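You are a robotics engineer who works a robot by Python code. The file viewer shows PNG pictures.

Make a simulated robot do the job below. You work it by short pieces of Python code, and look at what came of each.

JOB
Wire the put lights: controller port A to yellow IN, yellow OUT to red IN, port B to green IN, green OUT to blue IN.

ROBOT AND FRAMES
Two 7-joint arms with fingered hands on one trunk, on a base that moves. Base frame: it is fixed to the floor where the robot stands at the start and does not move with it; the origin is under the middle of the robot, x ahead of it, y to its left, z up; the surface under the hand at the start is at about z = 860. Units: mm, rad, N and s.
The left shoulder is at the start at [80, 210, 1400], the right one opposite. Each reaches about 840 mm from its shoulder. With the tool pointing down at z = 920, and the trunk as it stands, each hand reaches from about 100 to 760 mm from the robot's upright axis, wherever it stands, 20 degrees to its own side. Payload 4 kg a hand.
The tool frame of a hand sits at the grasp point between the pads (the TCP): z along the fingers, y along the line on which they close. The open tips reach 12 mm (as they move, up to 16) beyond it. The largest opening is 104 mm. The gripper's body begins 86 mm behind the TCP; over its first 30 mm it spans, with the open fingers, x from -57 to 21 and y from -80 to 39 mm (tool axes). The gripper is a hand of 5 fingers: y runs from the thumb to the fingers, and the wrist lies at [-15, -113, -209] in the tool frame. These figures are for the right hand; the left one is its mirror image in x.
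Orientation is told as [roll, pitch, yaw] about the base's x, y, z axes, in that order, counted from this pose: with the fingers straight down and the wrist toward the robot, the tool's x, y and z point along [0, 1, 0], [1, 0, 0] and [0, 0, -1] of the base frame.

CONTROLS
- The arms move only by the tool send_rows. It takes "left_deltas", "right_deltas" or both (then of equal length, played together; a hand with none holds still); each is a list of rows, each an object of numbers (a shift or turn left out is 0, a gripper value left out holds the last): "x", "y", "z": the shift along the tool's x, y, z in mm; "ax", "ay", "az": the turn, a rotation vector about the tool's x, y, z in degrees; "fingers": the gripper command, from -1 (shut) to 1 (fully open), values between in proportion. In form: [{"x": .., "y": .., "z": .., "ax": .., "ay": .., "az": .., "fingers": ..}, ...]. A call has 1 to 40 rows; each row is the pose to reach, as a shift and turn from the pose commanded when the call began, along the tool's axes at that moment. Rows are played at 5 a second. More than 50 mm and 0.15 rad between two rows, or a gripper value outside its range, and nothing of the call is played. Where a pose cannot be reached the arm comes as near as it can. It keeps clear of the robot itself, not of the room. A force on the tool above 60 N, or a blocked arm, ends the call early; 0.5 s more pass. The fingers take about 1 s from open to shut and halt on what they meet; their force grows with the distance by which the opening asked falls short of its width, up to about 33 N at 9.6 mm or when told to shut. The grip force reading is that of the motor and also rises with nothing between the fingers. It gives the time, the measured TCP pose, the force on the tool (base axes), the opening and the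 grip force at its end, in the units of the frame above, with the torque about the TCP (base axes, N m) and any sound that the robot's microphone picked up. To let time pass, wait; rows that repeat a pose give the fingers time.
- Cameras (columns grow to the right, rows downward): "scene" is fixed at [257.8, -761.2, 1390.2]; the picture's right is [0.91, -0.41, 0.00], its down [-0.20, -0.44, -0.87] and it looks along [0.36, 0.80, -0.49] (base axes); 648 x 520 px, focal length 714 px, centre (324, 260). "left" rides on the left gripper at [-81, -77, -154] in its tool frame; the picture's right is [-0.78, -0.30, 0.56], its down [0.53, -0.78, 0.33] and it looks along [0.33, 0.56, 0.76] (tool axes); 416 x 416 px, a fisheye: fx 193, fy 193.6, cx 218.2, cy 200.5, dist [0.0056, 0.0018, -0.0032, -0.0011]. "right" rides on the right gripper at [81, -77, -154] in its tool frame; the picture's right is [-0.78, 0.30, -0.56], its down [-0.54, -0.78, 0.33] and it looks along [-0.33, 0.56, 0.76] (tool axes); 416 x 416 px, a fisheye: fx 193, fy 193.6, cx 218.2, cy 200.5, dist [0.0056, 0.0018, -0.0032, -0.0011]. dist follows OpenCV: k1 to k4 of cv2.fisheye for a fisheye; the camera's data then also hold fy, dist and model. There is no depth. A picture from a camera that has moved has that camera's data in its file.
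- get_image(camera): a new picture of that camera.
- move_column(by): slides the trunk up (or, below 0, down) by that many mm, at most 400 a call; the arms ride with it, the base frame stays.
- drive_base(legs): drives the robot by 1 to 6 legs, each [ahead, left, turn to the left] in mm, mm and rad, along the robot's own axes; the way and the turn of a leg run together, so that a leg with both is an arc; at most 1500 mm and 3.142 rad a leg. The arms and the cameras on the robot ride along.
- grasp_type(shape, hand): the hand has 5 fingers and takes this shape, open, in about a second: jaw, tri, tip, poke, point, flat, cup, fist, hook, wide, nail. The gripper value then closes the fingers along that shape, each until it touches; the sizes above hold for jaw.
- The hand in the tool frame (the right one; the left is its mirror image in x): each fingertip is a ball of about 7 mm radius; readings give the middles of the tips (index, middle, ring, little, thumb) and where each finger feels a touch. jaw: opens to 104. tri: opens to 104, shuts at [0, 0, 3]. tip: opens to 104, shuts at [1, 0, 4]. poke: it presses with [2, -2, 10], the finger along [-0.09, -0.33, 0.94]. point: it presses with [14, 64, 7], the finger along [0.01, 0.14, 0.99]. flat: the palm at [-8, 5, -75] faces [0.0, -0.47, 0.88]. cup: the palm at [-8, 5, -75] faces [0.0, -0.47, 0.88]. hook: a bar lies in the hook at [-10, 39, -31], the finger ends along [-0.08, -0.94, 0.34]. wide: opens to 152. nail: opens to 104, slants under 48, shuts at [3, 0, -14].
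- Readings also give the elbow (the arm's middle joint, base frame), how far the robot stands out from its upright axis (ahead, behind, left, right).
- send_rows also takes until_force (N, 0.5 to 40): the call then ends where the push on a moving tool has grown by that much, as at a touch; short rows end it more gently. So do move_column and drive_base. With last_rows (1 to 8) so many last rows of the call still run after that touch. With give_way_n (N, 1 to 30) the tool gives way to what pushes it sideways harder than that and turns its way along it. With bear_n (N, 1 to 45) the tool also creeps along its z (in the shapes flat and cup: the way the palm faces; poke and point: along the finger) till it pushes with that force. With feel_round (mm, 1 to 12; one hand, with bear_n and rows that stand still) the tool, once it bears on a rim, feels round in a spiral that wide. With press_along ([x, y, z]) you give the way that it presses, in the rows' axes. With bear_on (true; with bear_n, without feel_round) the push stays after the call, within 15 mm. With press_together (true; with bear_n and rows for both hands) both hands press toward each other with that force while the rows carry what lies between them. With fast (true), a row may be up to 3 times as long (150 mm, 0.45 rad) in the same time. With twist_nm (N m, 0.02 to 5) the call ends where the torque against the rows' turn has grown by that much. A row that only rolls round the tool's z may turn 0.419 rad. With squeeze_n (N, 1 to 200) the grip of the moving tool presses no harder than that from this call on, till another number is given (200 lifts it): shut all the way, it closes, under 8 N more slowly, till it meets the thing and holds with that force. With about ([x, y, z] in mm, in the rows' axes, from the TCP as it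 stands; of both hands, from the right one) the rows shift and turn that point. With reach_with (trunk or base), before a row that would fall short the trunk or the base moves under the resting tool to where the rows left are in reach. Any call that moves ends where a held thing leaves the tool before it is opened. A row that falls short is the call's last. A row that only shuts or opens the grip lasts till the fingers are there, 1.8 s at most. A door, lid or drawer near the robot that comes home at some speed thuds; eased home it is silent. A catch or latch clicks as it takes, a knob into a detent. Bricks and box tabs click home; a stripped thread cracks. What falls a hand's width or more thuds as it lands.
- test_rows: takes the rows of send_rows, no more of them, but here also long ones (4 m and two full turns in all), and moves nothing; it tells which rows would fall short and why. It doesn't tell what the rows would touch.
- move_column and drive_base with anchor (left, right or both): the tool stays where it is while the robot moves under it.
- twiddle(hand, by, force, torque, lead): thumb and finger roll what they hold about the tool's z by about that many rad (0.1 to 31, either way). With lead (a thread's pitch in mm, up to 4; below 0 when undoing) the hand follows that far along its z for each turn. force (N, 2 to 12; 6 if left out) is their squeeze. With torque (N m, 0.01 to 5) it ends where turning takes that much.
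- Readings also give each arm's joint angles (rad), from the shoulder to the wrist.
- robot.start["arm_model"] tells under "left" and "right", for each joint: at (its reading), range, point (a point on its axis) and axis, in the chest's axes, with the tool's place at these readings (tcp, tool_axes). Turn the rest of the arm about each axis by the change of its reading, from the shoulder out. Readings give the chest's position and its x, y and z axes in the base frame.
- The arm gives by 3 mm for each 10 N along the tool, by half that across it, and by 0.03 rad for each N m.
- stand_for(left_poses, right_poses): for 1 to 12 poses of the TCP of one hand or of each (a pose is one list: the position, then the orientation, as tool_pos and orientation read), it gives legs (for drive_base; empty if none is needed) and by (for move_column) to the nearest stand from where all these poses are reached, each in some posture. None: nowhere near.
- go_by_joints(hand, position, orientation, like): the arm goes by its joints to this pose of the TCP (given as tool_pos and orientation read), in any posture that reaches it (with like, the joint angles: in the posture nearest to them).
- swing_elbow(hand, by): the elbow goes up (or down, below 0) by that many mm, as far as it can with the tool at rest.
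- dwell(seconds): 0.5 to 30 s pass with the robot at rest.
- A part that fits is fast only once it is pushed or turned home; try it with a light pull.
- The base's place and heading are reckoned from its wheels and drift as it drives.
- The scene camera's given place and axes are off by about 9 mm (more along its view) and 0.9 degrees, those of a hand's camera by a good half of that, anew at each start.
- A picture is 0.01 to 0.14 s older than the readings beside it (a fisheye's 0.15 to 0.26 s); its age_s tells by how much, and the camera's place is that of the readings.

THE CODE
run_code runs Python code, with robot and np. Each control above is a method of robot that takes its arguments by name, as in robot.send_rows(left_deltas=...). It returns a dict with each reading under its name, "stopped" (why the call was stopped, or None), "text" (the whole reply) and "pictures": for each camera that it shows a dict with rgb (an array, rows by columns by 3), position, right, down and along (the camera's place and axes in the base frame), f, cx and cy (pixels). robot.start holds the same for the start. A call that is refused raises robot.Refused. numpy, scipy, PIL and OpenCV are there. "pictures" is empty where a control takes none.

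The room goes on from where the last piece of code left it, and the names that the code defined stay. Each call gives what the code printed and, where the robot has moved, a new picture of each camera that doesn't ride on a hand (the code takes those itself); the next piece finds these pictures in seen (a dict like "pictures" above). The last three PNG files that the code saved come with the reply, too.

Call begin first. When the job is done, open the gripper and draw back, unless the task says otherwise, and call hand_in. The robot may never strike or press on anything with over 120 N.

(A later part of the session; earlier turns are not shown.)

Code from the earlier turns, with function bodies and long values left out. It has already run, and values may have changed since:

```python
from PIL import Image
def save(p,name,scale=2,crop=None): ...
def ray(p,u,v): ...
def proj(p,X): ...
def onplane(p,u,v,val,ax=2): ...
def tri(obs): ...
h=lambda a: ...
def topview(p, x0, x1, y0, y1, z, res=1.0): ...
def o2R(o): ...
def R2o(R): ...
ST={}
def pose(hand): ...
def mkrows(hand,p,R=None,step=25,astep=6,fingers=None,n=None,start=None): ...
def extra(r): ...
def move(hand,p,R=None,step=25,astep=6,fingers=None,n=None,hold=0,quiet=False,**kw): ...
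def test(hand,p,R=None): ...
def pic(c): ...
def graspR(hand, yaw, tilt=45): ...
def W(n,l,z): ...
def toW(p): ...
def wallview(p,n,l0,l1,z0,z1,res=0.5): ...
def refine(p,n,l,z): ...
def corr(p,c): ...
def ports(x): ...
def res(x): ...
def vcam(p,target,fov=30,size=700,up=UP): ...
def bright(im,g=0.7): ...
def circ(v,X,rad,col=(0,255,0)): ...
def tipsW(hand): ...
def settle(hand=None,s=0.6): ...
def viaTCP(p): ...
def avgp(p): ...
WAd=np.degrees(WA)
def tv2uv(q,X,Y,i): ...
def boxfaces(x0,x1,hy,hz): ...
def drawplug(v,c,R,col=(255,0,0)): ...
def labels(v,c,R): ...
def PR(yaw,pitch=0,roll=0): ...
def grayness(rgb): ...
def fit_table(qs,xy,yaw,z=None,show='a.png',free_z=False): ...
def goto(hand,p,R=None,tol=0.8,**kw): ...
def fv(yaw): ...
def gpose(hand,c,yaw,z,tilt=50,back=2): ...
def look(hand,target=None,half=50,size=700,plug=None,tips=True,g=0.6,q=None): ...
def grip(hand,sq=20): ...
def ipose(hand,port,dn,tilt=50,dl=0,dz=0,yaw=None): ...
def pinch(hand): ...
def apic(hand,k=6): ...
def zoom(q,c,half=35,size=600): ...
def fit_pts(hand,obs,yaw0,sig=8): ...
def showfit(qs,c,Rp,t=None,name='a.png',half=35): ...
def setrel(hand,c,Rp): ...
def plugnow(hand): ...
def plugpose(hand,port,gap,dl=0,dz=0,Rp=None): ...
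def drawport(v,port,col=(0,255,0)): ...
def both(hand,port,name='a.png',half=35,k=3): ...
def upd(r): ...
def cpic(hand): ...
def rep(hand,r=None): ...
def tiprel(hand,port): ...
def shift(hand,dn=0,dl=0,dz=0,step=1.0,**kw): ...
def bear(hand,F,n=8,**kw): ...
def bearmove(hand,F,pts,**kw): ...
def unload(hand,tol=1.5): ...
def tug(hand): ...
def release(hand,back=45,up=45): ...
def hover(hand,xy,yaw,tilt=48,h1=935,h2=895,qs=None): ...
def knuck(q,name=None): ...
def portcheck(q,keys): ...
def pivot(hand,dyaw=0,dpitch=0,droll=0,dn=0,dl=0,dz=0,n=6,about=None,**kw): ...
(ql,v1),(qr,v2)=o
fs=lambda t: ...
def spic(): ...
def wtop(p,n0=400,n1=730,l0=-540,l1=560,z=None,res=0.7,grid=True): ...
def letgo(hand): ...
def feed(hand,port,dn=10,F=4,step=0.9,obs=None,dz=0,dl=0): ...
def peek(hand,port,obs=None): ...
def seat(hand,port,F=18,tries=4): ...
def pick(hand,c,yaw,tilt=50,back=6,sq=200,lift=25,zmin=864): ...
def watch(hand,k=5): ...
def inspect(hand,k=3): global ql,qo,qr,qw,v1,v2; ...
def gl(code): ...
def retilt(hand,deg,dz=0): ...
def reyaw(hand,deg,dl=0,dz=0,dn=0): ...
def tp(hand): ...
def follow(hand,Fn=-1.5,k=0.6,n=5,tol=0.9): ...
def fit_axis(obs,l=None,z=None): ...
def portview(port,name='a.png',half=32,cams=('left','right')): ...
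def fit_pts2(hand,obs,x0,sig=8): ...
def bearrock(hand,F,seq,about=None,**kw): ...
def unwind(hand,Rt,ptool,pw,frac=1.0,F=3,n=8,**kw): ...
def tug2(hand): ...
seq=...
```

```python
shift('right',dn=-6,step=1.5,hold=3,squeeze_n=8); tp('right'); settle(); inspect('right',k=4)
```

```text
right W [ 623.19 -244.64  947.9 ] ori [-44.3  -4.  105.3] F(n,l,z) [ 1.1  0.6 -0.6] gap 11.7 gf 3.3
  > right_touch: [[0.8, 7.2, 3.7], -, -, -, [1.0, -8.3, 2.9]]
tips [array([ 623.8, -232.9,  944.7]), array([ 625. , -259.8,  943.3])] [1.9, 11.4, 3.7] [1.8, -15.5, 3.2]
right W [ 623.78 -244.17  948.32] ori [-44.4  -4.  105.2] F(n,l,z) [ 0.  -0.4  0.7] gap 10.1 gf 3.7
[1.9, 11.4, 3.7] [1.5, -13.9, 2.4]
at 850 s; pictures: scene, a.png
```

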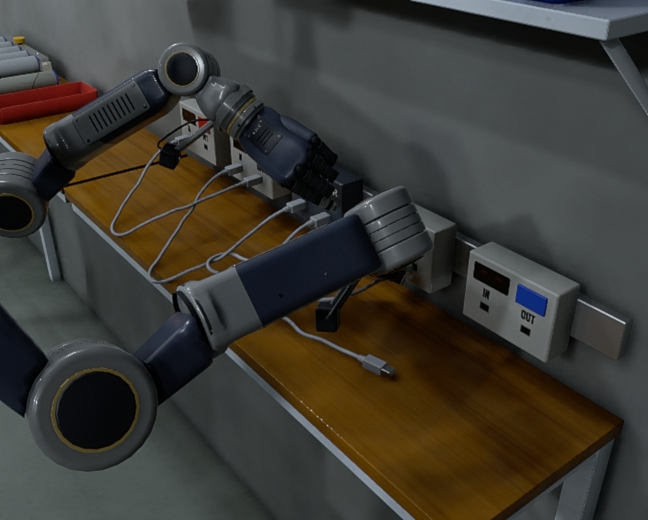

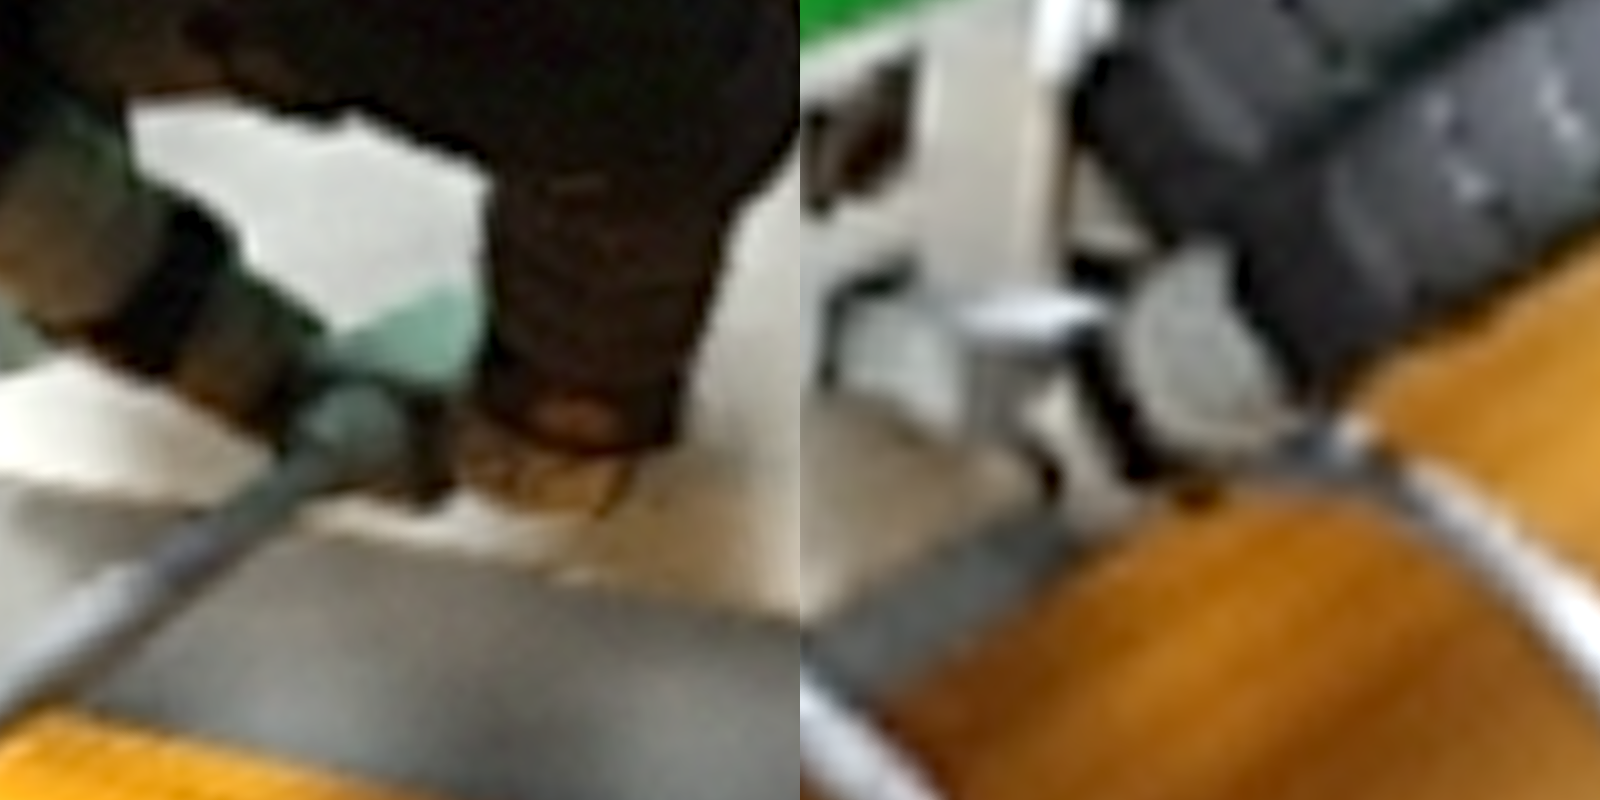

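```python
obs=[(v1,'rtl',(305,362)),(v1,'rtr',(450,392)),(v1,'rbr',(445,512)),(v1,'ftl',(442,285)),
     (v2,'ttl',(48,318)),(v2,'tbl',(48,392)),(v2,'ftl',(160,335)),(v2,'fbl',(160,440)),(v2,'ftr',(235,288)),(v2,'rbl',(412,515))]
c,Rp,t=fit_pts2('right',obs,[WAd,0,0]); showfit([qo,qw],c,Rp,t); setrel('right',c,Rp); print(tiprel('right','gOUT'))
```

```text
c [ 631.78 -244.87  943.7 ] ypr [15.72  1.71  3.63] pinch in plug [-6.99  0.25  1.37] shifts [ 0.11 -0.17 -0.23  0.29  0.96  0.01] cost 5.71004349017535
res [ -1.  -5.   4.  -8.   1.   6. -15.   3.   5.  -0.   4.   1.  -3. -10.  -7.  12.   6.  -3.  -5.   4.]
[-4.86  3.89  1.  ]
at 850 s; pictures: a.png
```

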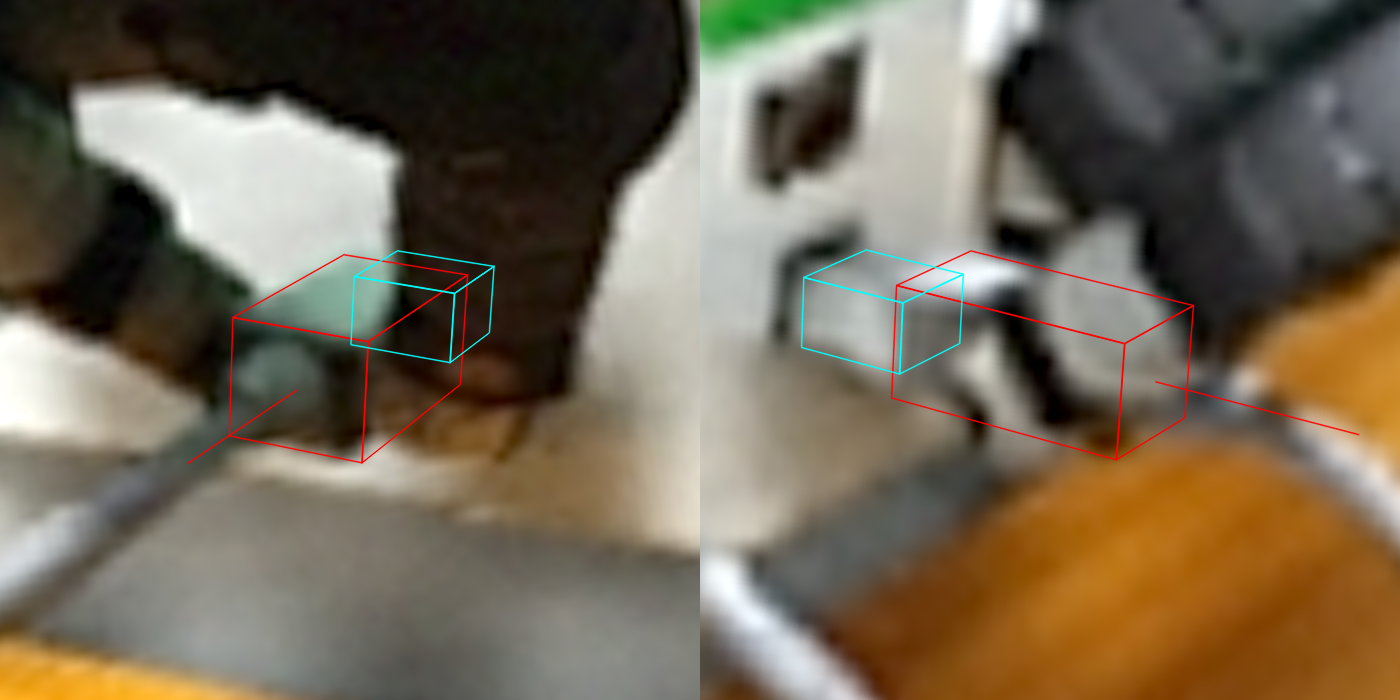

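```python
goto('right',*plugpose('right','gOUT',5,dz=0.1,dl=0.7,Rp=PR(WAd+1,0.5,1)),step=1.2,astep=1,tol=0.7); tp('right')
feed('right','gOUT',dn=10,F=2.2,step=0.6)
```

```text
right W [ 625.15 -245.98  947.1 ] ori [-43.1  -1.4 102.6] F(n,l,z) [ 0.9  0.  -0.2] gap 10.0 gf 3.5
tips [array([ 626.2, -234.5,  943.4]), array([ 625.8, -259.8,  944. ])] [1.9, 11.4, 3.7] [1.5, -13.9, 2.4]
[-3.58  0.43 -0.93] [1.9, 11.4, 3.7] [1.5, -13.9, 2.4]
right W [ 630.3  -245.35  947.7 ] ori [-43.1  -1.4 102.6] F(n,l,z) [-1.7 -0.2  0.1] gap 9.0 gf 4.4
  > right_touch: [[0.6, 6.6, 3.5], -, -, -, [0.7, -8.3, 3.5]]
  > stopped in row 15 (right hand): the force on the tool changed by as much as was asked; the commanded pose now lies on the row's line, as far along as the tool got
[ 1.56  1.03 -0.33] [1.1, 11.5, 4.4] [0.2, -13.7, 2.8]
at 856 s; pictures: scene, a.png
```

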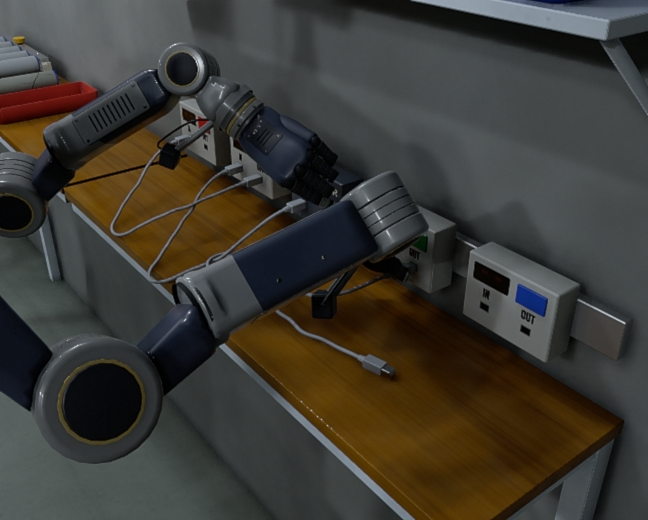

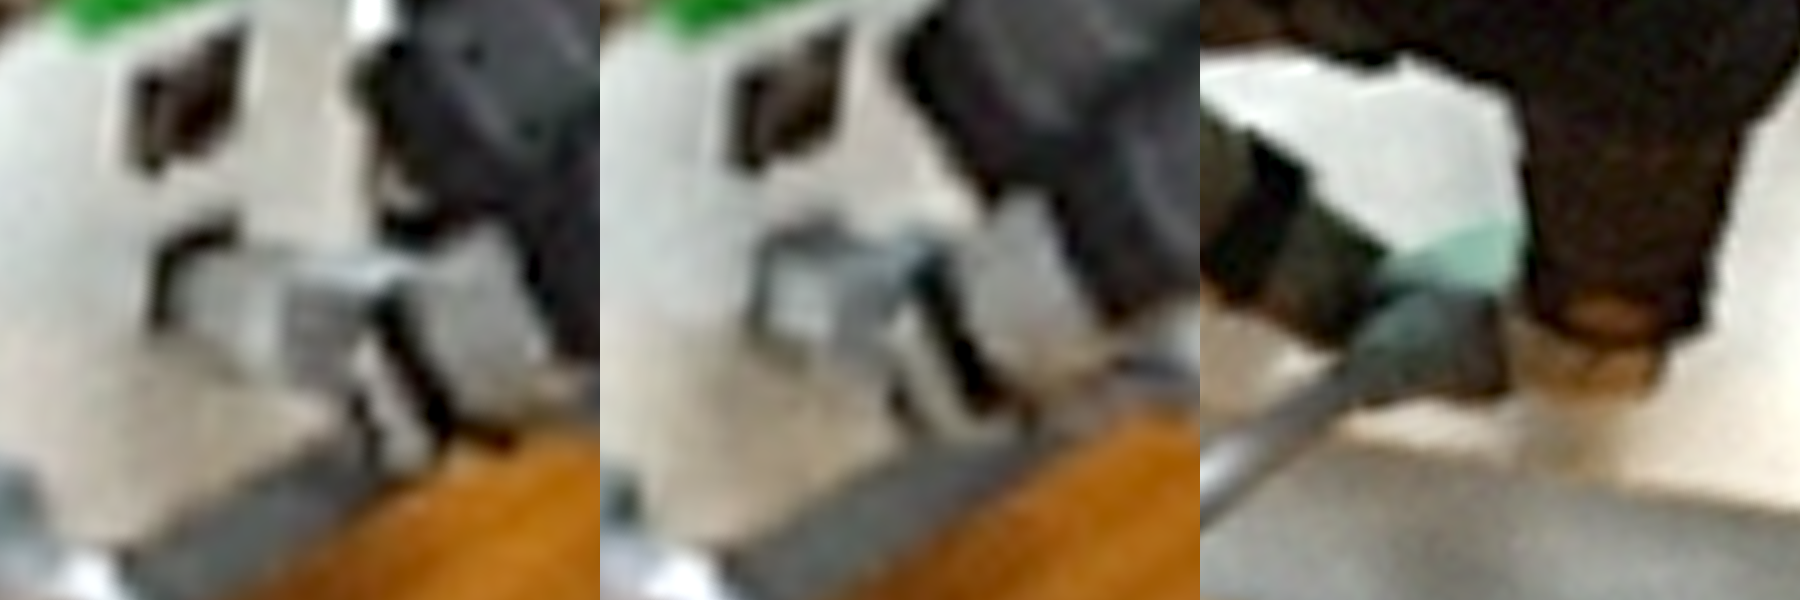

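```python
seq=[(0,0,0,0,0),(-1,-1,1.5,0,0),(-1.5,-1,3,0,0),(0,0,1,0,0),(1,1,-1.5,0,0),(1.5,0,-3,0,0),(0,0,-1.5,0,0),(0,0,0,0,0),(0,0,0,0,0)]
r=bearrock('right',6,seq); peek('right','gOUT')
```

```text
right W [ 634.14 -245.57  948.  ] ori [-43.1  -1.5 102.5] F(n,l,z) [-2.3 -0.3  0. ] gap 9.3 gf 7.6
  > right_touch: [[1.0, 6.6, 3.9], -, -, -, [2.0, -9.2, 3.3]]
tips [array([ 636.2, -233.9,  944.8]), array([ 635.3, -258.5,  945. ])] [0.9, 11.6, 4.0] [1.0, -13.0, 2.7]
[4.89 1.12 0.54] [0.9, 11.6, 4.0] [1.0, -13.0, 2.7]
at 858 s; pictures: scene, a.png
```

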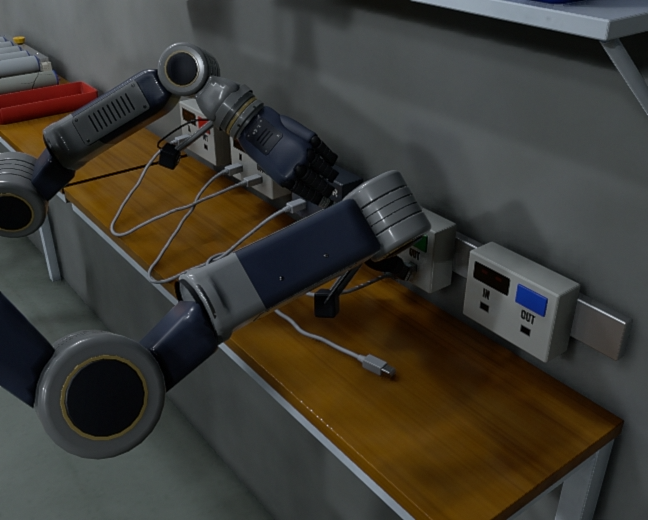

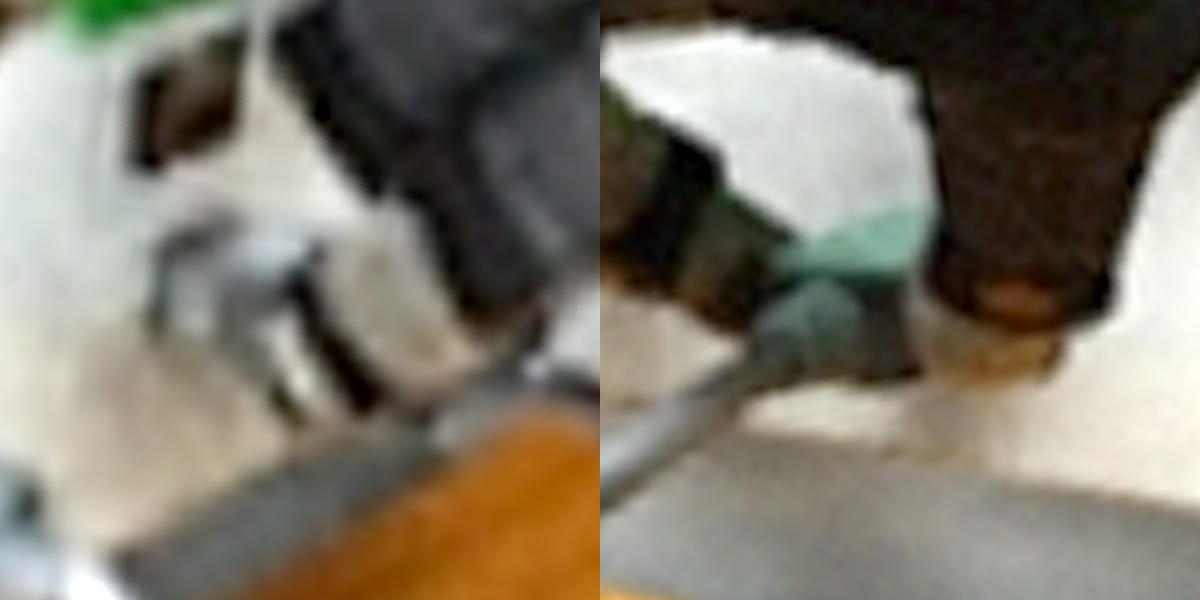

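```python
T=np.array(ST['right_fingertips']); q0=(T[0]+T[4])/2; pw=pinch('right')
r=unwind('right',graspR('right',WAd+4,60),q0,pw+W(0,-0.3,-0.6),F=4,n=10)
inspect('right')
```

```text
right W [ 635.05 -247.51  946.6 ] ori [-60.2   0.  106.2] F(n,l,z) [-4.9 -0.2 -1.3] gap 9.2 gf 8.1
  > right_touch: [[1.9, 7.7, 3.3], -, -, -, [1.3, -8.7, 2.6]]
tips [array([ 637.6, -236.1,  942.2]), array([ 637.8, -260.3,  944.4])] [2.2, 11.2, 5.1] [1.0, -13.0, 2.7]
right W [ 634.69 -246.4   947.36] ori [-60.2   0.  106.1] F(n,l,z) [-4.9 -0.2 -1.3] gap 9.2 gf 8.1
[2.2, 11.2, 5.1] [1.0, -13.0, 2.7]
at 860 s; pictures: scene, a.png
```

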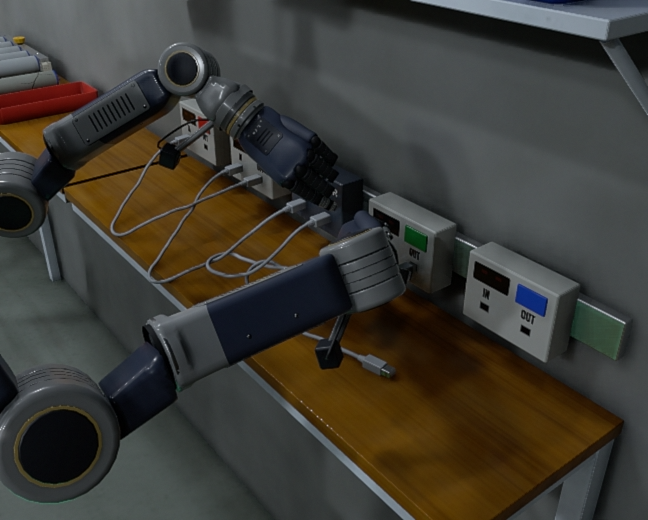

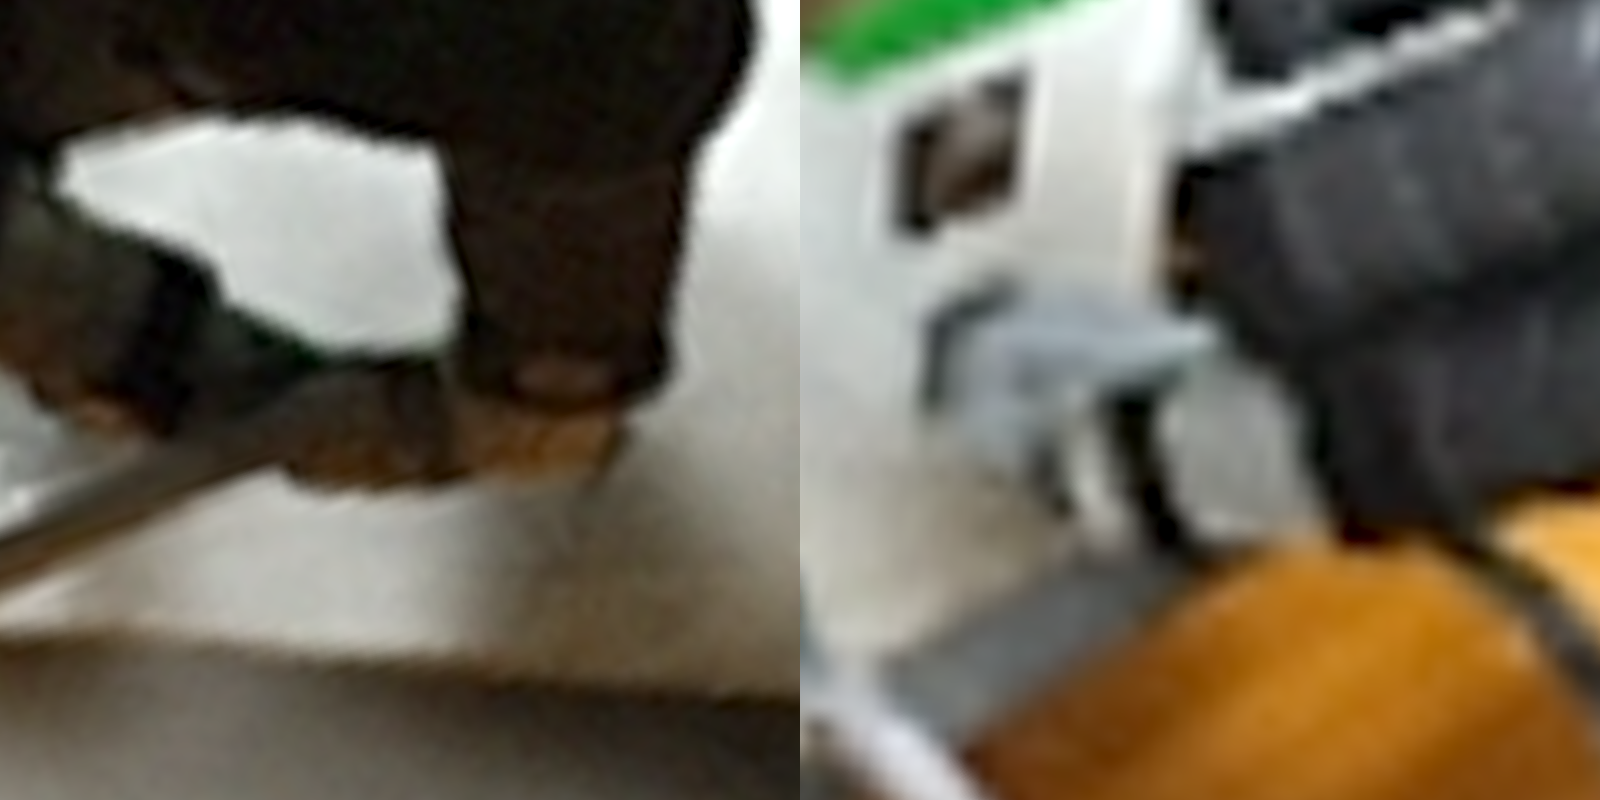

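```python
r=upd(robot.send_rows(right_deltas=[{'fingers':-1}]*2,squeeze_n=200)); rep('right'); tp('right')
r=bearmove('right',14,[(0,-0.2*i) for i in range(1,5)]); tp('right')
if 'heard' not in r['text']:
    Fm=toW(r['right_ft_force']); dl,dz=np.clip(Fm[1:]*0.6,-1.5,1.5); dl-=0.5
    r=bearmove('right',25,[(dl*s,dz*s) for s in (.25,.5,.75,1,1,1,1,1)]); tp('right')
inspect('right')
```

```text
right W [ 635.34 -248.08  946.3 ] ori [-60.2   0.  106.2] F(n,l,z) [-4.6 -0.4 -2.3] gap 7.4 gf 33.5
tips [array([ 637.1, -236.6,  944.1]), array([ 637.6, -259.7,  944.3])] [0.6, 11.3, 3.3] [1.0, -11.7, 2.2]
right W [ 636.03 -246.28  946.8 ] ori [-60.    0.1 106.3] F(n,l,z) [-11.   -1.2  -1.2] gap 8.2 gf 32.7
  > right_touch: [[0.8, 7.7, 4.8], -, -, -, [0.5, -7.0, 1.9]]
tips [array([ 638.3, -234. ,  944.2]), array([ 637.8, -257.3,  944.6])] [0.7, 12.1, 4.0] [1.4, -11.1, 1.9]
right W [ 642.03 -248.81  946.4 ] ori [-59.8  -0.1 106.6] F(n,l,z) [-23.3  -1.9   2.3] gap 9.5 gf 32.9
  > right_touch: [[1.3, 9.3, 3.9], -, -, -, [2.4, -5.6, 2.4]]
  > heard: snap
tips [array([ 644.2, -236.5,  943.8]), array([ 642.8, -259. ,  943.4])] [0.7, 12.1, 4.0] [2.6, -10.2, 1.5]
right W [ 641.91 -248.06  946.94] ori [-59.8  -0.1 106.6] F(n,l,z) [-23.3  -1.9   2.3] gap 9.5 gf 32.9
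[0.7, 12.1, 4.0] [2.6, -10.2, 1.5]
at 864 s; pictures: scene, a.png
```

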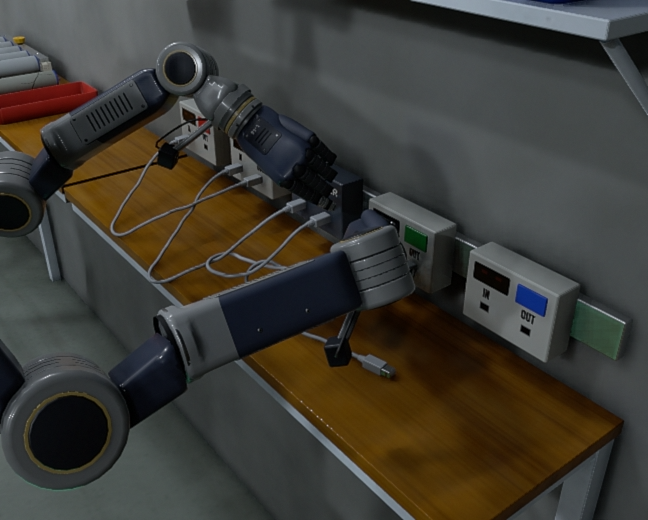

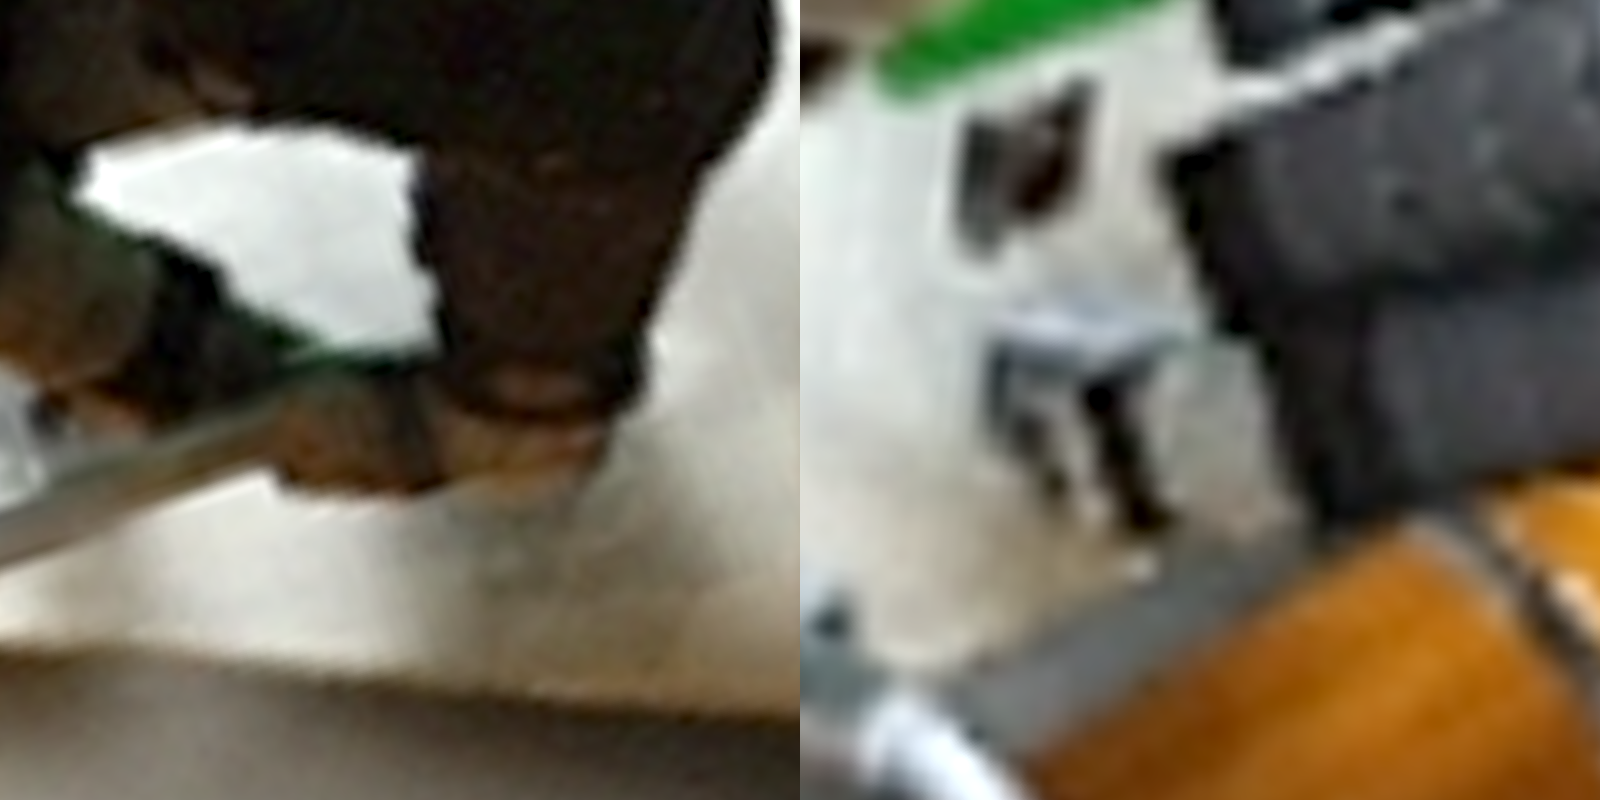

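```python
def tug3(hand):
    pa=pinch(hand); F0=toW(settle(s=0.5)[hand+'_mean force'])
    r=shift(hand,dn=-5,step=0.5,until_force=4.5,quiet=True); r=settle(s=0.5); print('tug F',F0,'->',toW(r[hand+'_mean force']),'pinch moved',toW(pinch(hand)-pa)); 
    unload(hand,tol=2)
unload('right',tol=2); tug3('right'); release('right',back=50,up=45)
vs=portview('gOUT',name='b.png')
goto('left',W(585,60,1030),graspR('left',WAd-12,45),step=20,tol=5)
goto('right',W(545,-280,1040),graspR('right',WAd-30,42),step=15,astep=4,tol=3,fingers=-0.5)
settle(); qs_=spic(); qr_=apic('right',2)
Image.fromarray(np.vstack([wtop(q,420,700,-450,60,z=872,res=0.5) for q in (qs_,qr_)])).save('a.png')
```

```text
unloaded [-1.74  0.81  0.88]
tug F [0.28 0.44 0.38] -> [ 0.49  1.05 -1.15] pinch moved [-0.7   0.4  -0.29]
unloaded [ 0.88  0.94 -1.11]
right W [ 639.88 -248.85  947.7 ] ori [-60.2   0.2 106.2] F(n,l,z) [-0.3  0.6  0.3] gap 29.9 gf 0.1
right W [ 589.72 -247.53  992.6 ] ori [-60.    0.2 106.2] F(n,l,z) [ 0.3  0.1 -0.2] gap 29.9 gf 0.1
left W [ 585.62   61.61 1031.5 ] ori [ 45.    0.2 -89.8] F(n,l,z) [-0.2  0.  -1.2] gap 14.0 gf 0.2
right W [ 543.88 -280.7  1041.2 ] ori [-42.1  -0.1  72.4] F(n,l,z) [-0.7 -0.4  0. ] gap 28.6 gf 0.1
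at 883 s; pictures: scene, b.png, a.png
```

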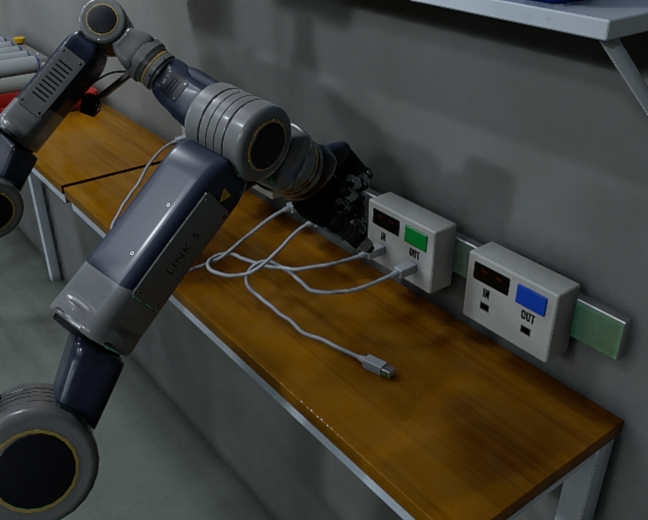

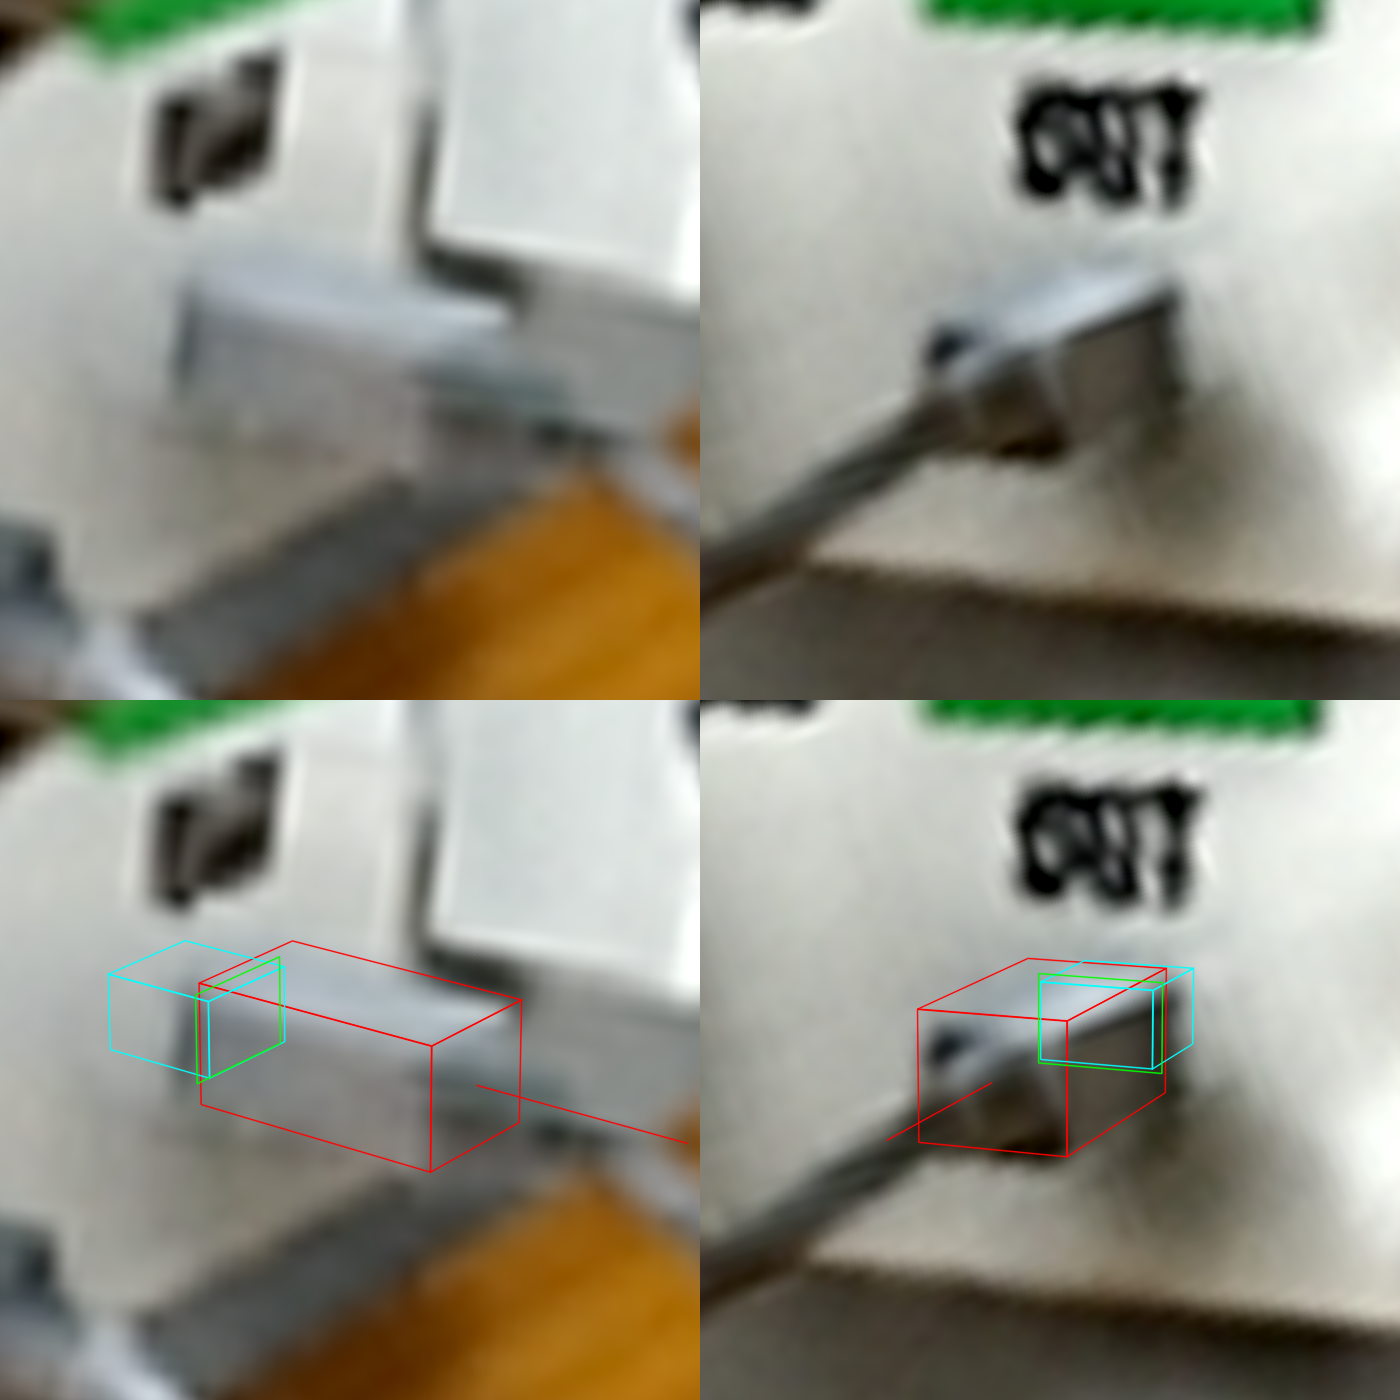

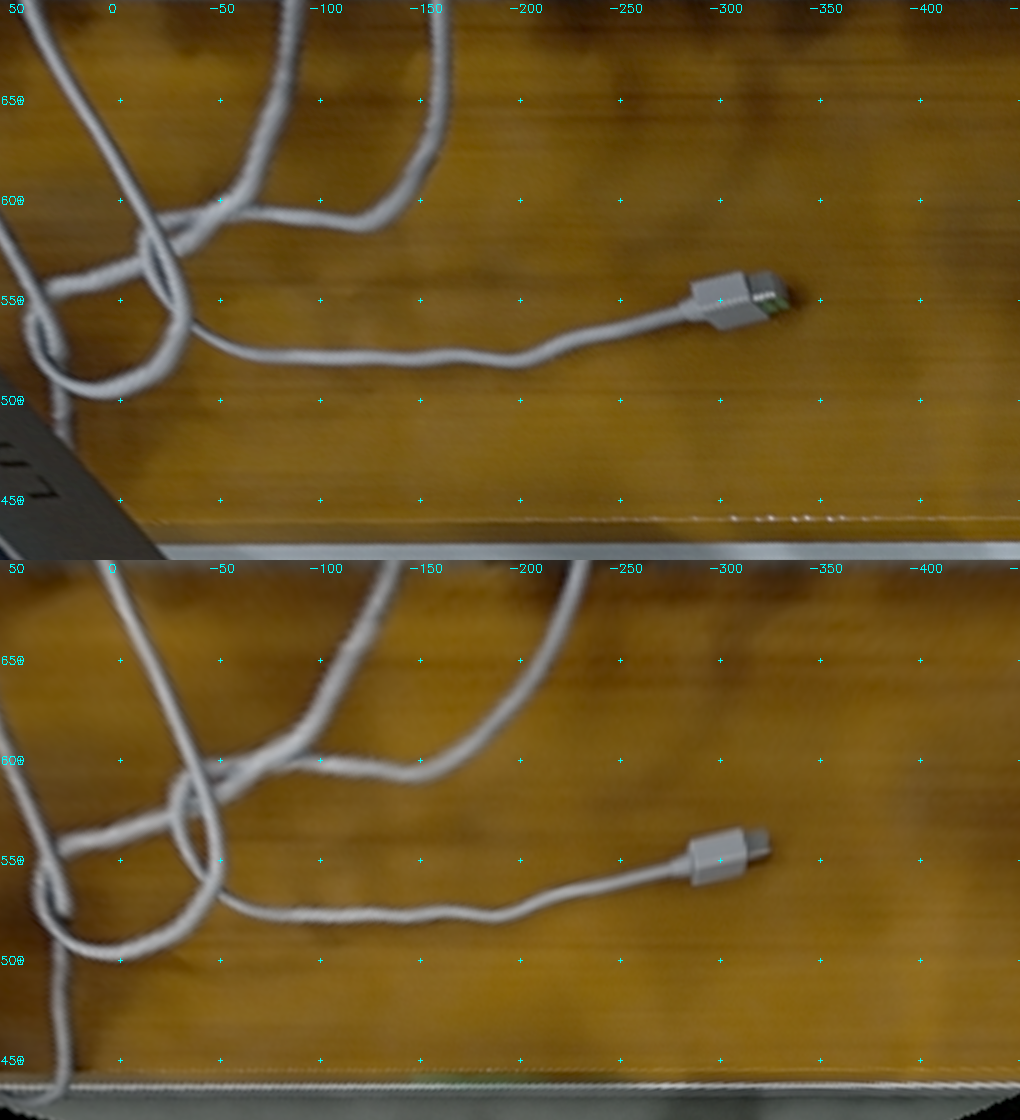

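```python
def tri_curve(qA,A,qB,B,z0=872):
    ca=toW(np.array(qA['position'],float)); cb=toW(np.array(qB['position'],float)); A=np.array(A,float);B=np.array(B,float)
    Bd=np.vstack([np.linspace(B[i],B[i+1],30) for i in range(len(B)-1)]); out=[]
    for a in A:
        best=None
        for z in np.arange(860,960,1.0):
            P=ca+(np.r_[a,z0]-ca)*(z-ca[2])/(z0-ca[2]); b=(cb+(P-cb)*(z0-cb[2])/(z-cb[2]))[:2]
            d=np.linalg.norm(Bd-b,axis=1).min()
            if best is None or d<best[0]: best=(d,P)
        out.append(best[1]); print(best[1].round(0),round(best[0],1))
    return np.array(out)
def px(u,v): return (700-0.5*v,60-0.5*u)
A=[px(438,20),px(435,100),px(415,180),px(365,222),px(290,215)]
B=[px(600,-60),px(578,10),px(540,110),px(490,170),px(420,213),px(340,207),px(270,200)]
cab=tri_curve(qs_,A,qr_,B)
c2=W(555,-299,866.3); y2=WAd-79
pg,Rg=gpose('right',c2,y2,868,47); print(test('right',pg,Rg))
print('cable in tool frame'); print(((np.array([W(*p_) for p_ in cab])-pg)@Rg).round(0))
```

```text
[ 611. -245.  941.] 0.3
[ 588. -230.  930.] 0.5
[ 569. -199.  913.] 0.3
[ 556. -167.  906.] 2.5
[ 548. -148.  918.] 0.3
every row is in reach
right fingertips at the last pose, as now bent (base frame): [[624.0, -165.0, 868.0], [590.0, -146.0, 909.0], [589.0, -152.0, 926.0], [589.0, -155.0, 939.0], [586.0, -181.0, 869.0]]
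cable in tool frame
[[ -26.   65.  -76.]
 [  -4.   45.  -82.]
 [  31.   33.  -95.]
 [  59.   27. -115.]
 [  64.   22. -138.]]
at 883 s; pictures: scene
```

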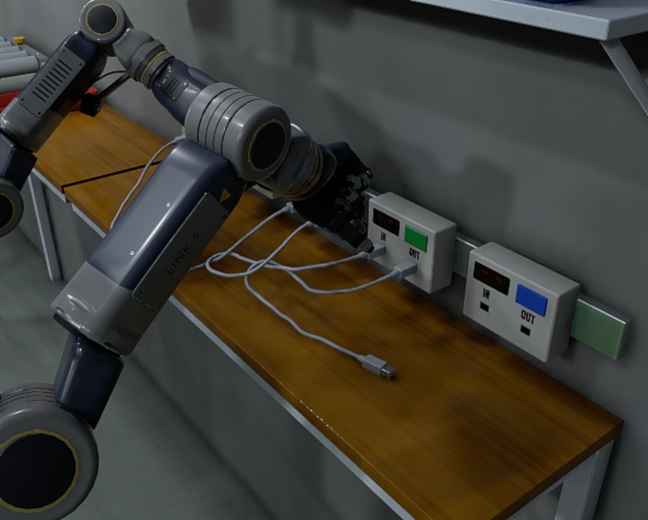

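```python
pg,Rg=gpose('right',c2+W(-25,0,0),y2,1000,47); goto('right',pg,Rg,step=15,astep=4,tol=3,fingers=-0.55)
pg,Rg=gpose('right',c2+W(-20,0,0),y2,925,47); goto('right',pg,Rg,step=12,tol=2); settle(); qa=cpic('right')
pg,Rg=gpose('right',c2+W(-8,0,0),y2,890,47); goto('right',pg,Rg,step=8); 
pg,Rg=gpose('right',c2,y2,886,47); goto('right',pg,Rg,step=4); settle(); qb=cpic('right')
c2f,y2=fit_table([qa,qb],c2[:2],y2,show='a.png'); print(toW(c2f),y2-WAd); save(qb,'cam.png',2)
```

```text
right W [ 529.94 -293.14 1002.3 ] ori [-47.    0.1  22.9] F(n,l,z) [ 0.4 -0.1  0.1] gap 25.0 gf 0.1
right W [ 534.26 -295.4   927.7 ] ori [-47.    0.1  23. ] F(n,l,z) [-0.2 -0.3 -0.6] gap 25.0 gf 0.1
right W [ 545.68 -295.1   892.6 ] ori [-47.1  -0.5  23.1] F(n,l,z) [0.4 0.  0.2] gap 25.0 gf 0.0
right W [ 554.56 -293.34  887.8 ] ori [-47.   -0.4  23.1] F(n,l,z) [ 0.6 -0.3  0.2] gap 25.0 gf 0.1
[ 557.33 -301.33  866.3 ] -79.27549957645242
at 895 s; pictures: scene, a.png, cam.png
```

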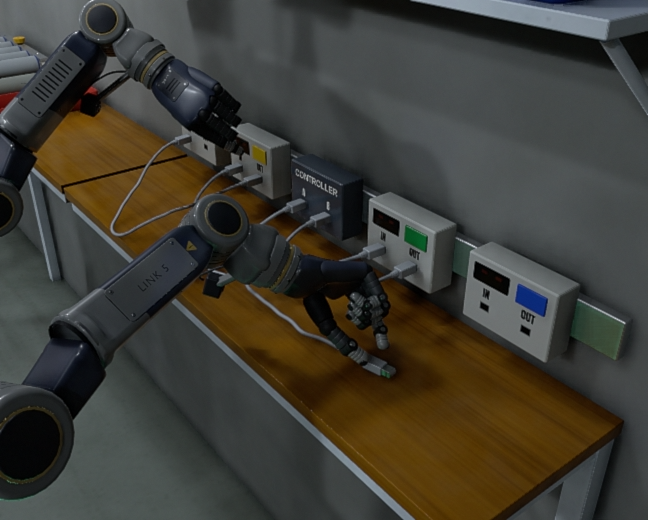

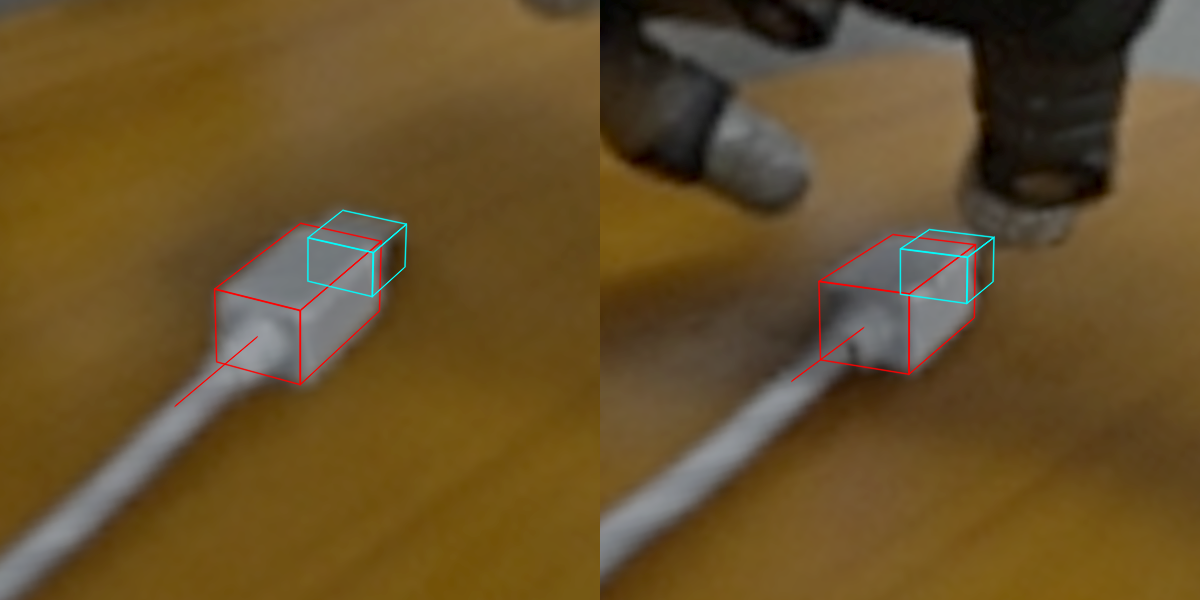

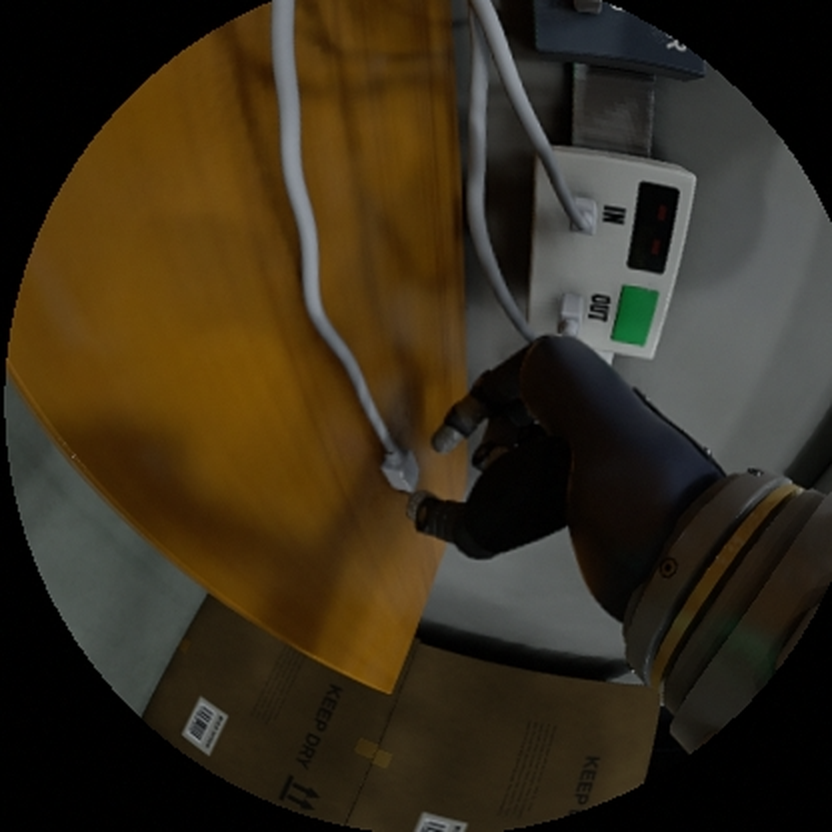

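```python
c2=W(557.2,-300.8,866.3)
ok=pick('right',c2,y2,tilt=47,back=7,sq=18,lift=20); print(ok); tp('right')
```

```text
right W [ 553.35 -292.77  870.9 ] ori [-46.8  -0.1  23.3] F(n,l,z) [-0.1  0.7  1.9] gap 19.4 gf 0.0
  > right_touch: [[3.4, 21.1, 13.5], -, -, -, [3.7, -23.7, 13.3]]
  > stopped in row 8 (right hand): the force on the tool changed by as much as was asked; the commanded pose now lies on the row's line, as far along as the tool got
pinch in plug [-6.26 -3.6   2.59]
right W [ 553.31 -292.97  871.1 ] ori [-46.8  -0.1  23.3] F(n,l,z) [0.3 0.3 2.3] gap 12.3 gf 2.8
right W [ 553.25 -292.75  871.2 ] ori [-46.8  -0.1  23.3] F(n,l,z) [ 0.9 -0.7  2.6] gap 8.0 gf 17.9
  > right_touch: [[1.2, 8.5, 4.6], -, -, -, [0.6, -7.0, 3.2]]
[[0.4, 12.2, 4.5], [-7.9, -2.7, -58.2], [-25.2, -5.6, -64.6], [-36.2, -6.2, -70.1], [-1.2, -11.6, 2.7]]
right W [ 553.44 -293.3   891.6 ] ori [-46.8   0.   23.3] F(n,l,z) [-0.3  0.8 -0.2] gap 7.8 gf 7.8
  > right_touch: [[-0.2, 8.3, 4.2], -, -, -, [-0.3, -6.6, 2.8]]
True
tips [array([ 566.7, -293.9,  888.8]), array([ 541.8, -298.3,  891.5])] [0.4, 12.2, 4.5] [-1.2, -13.0, 2.3]
at 902 s; pictures: scene, b.png
```

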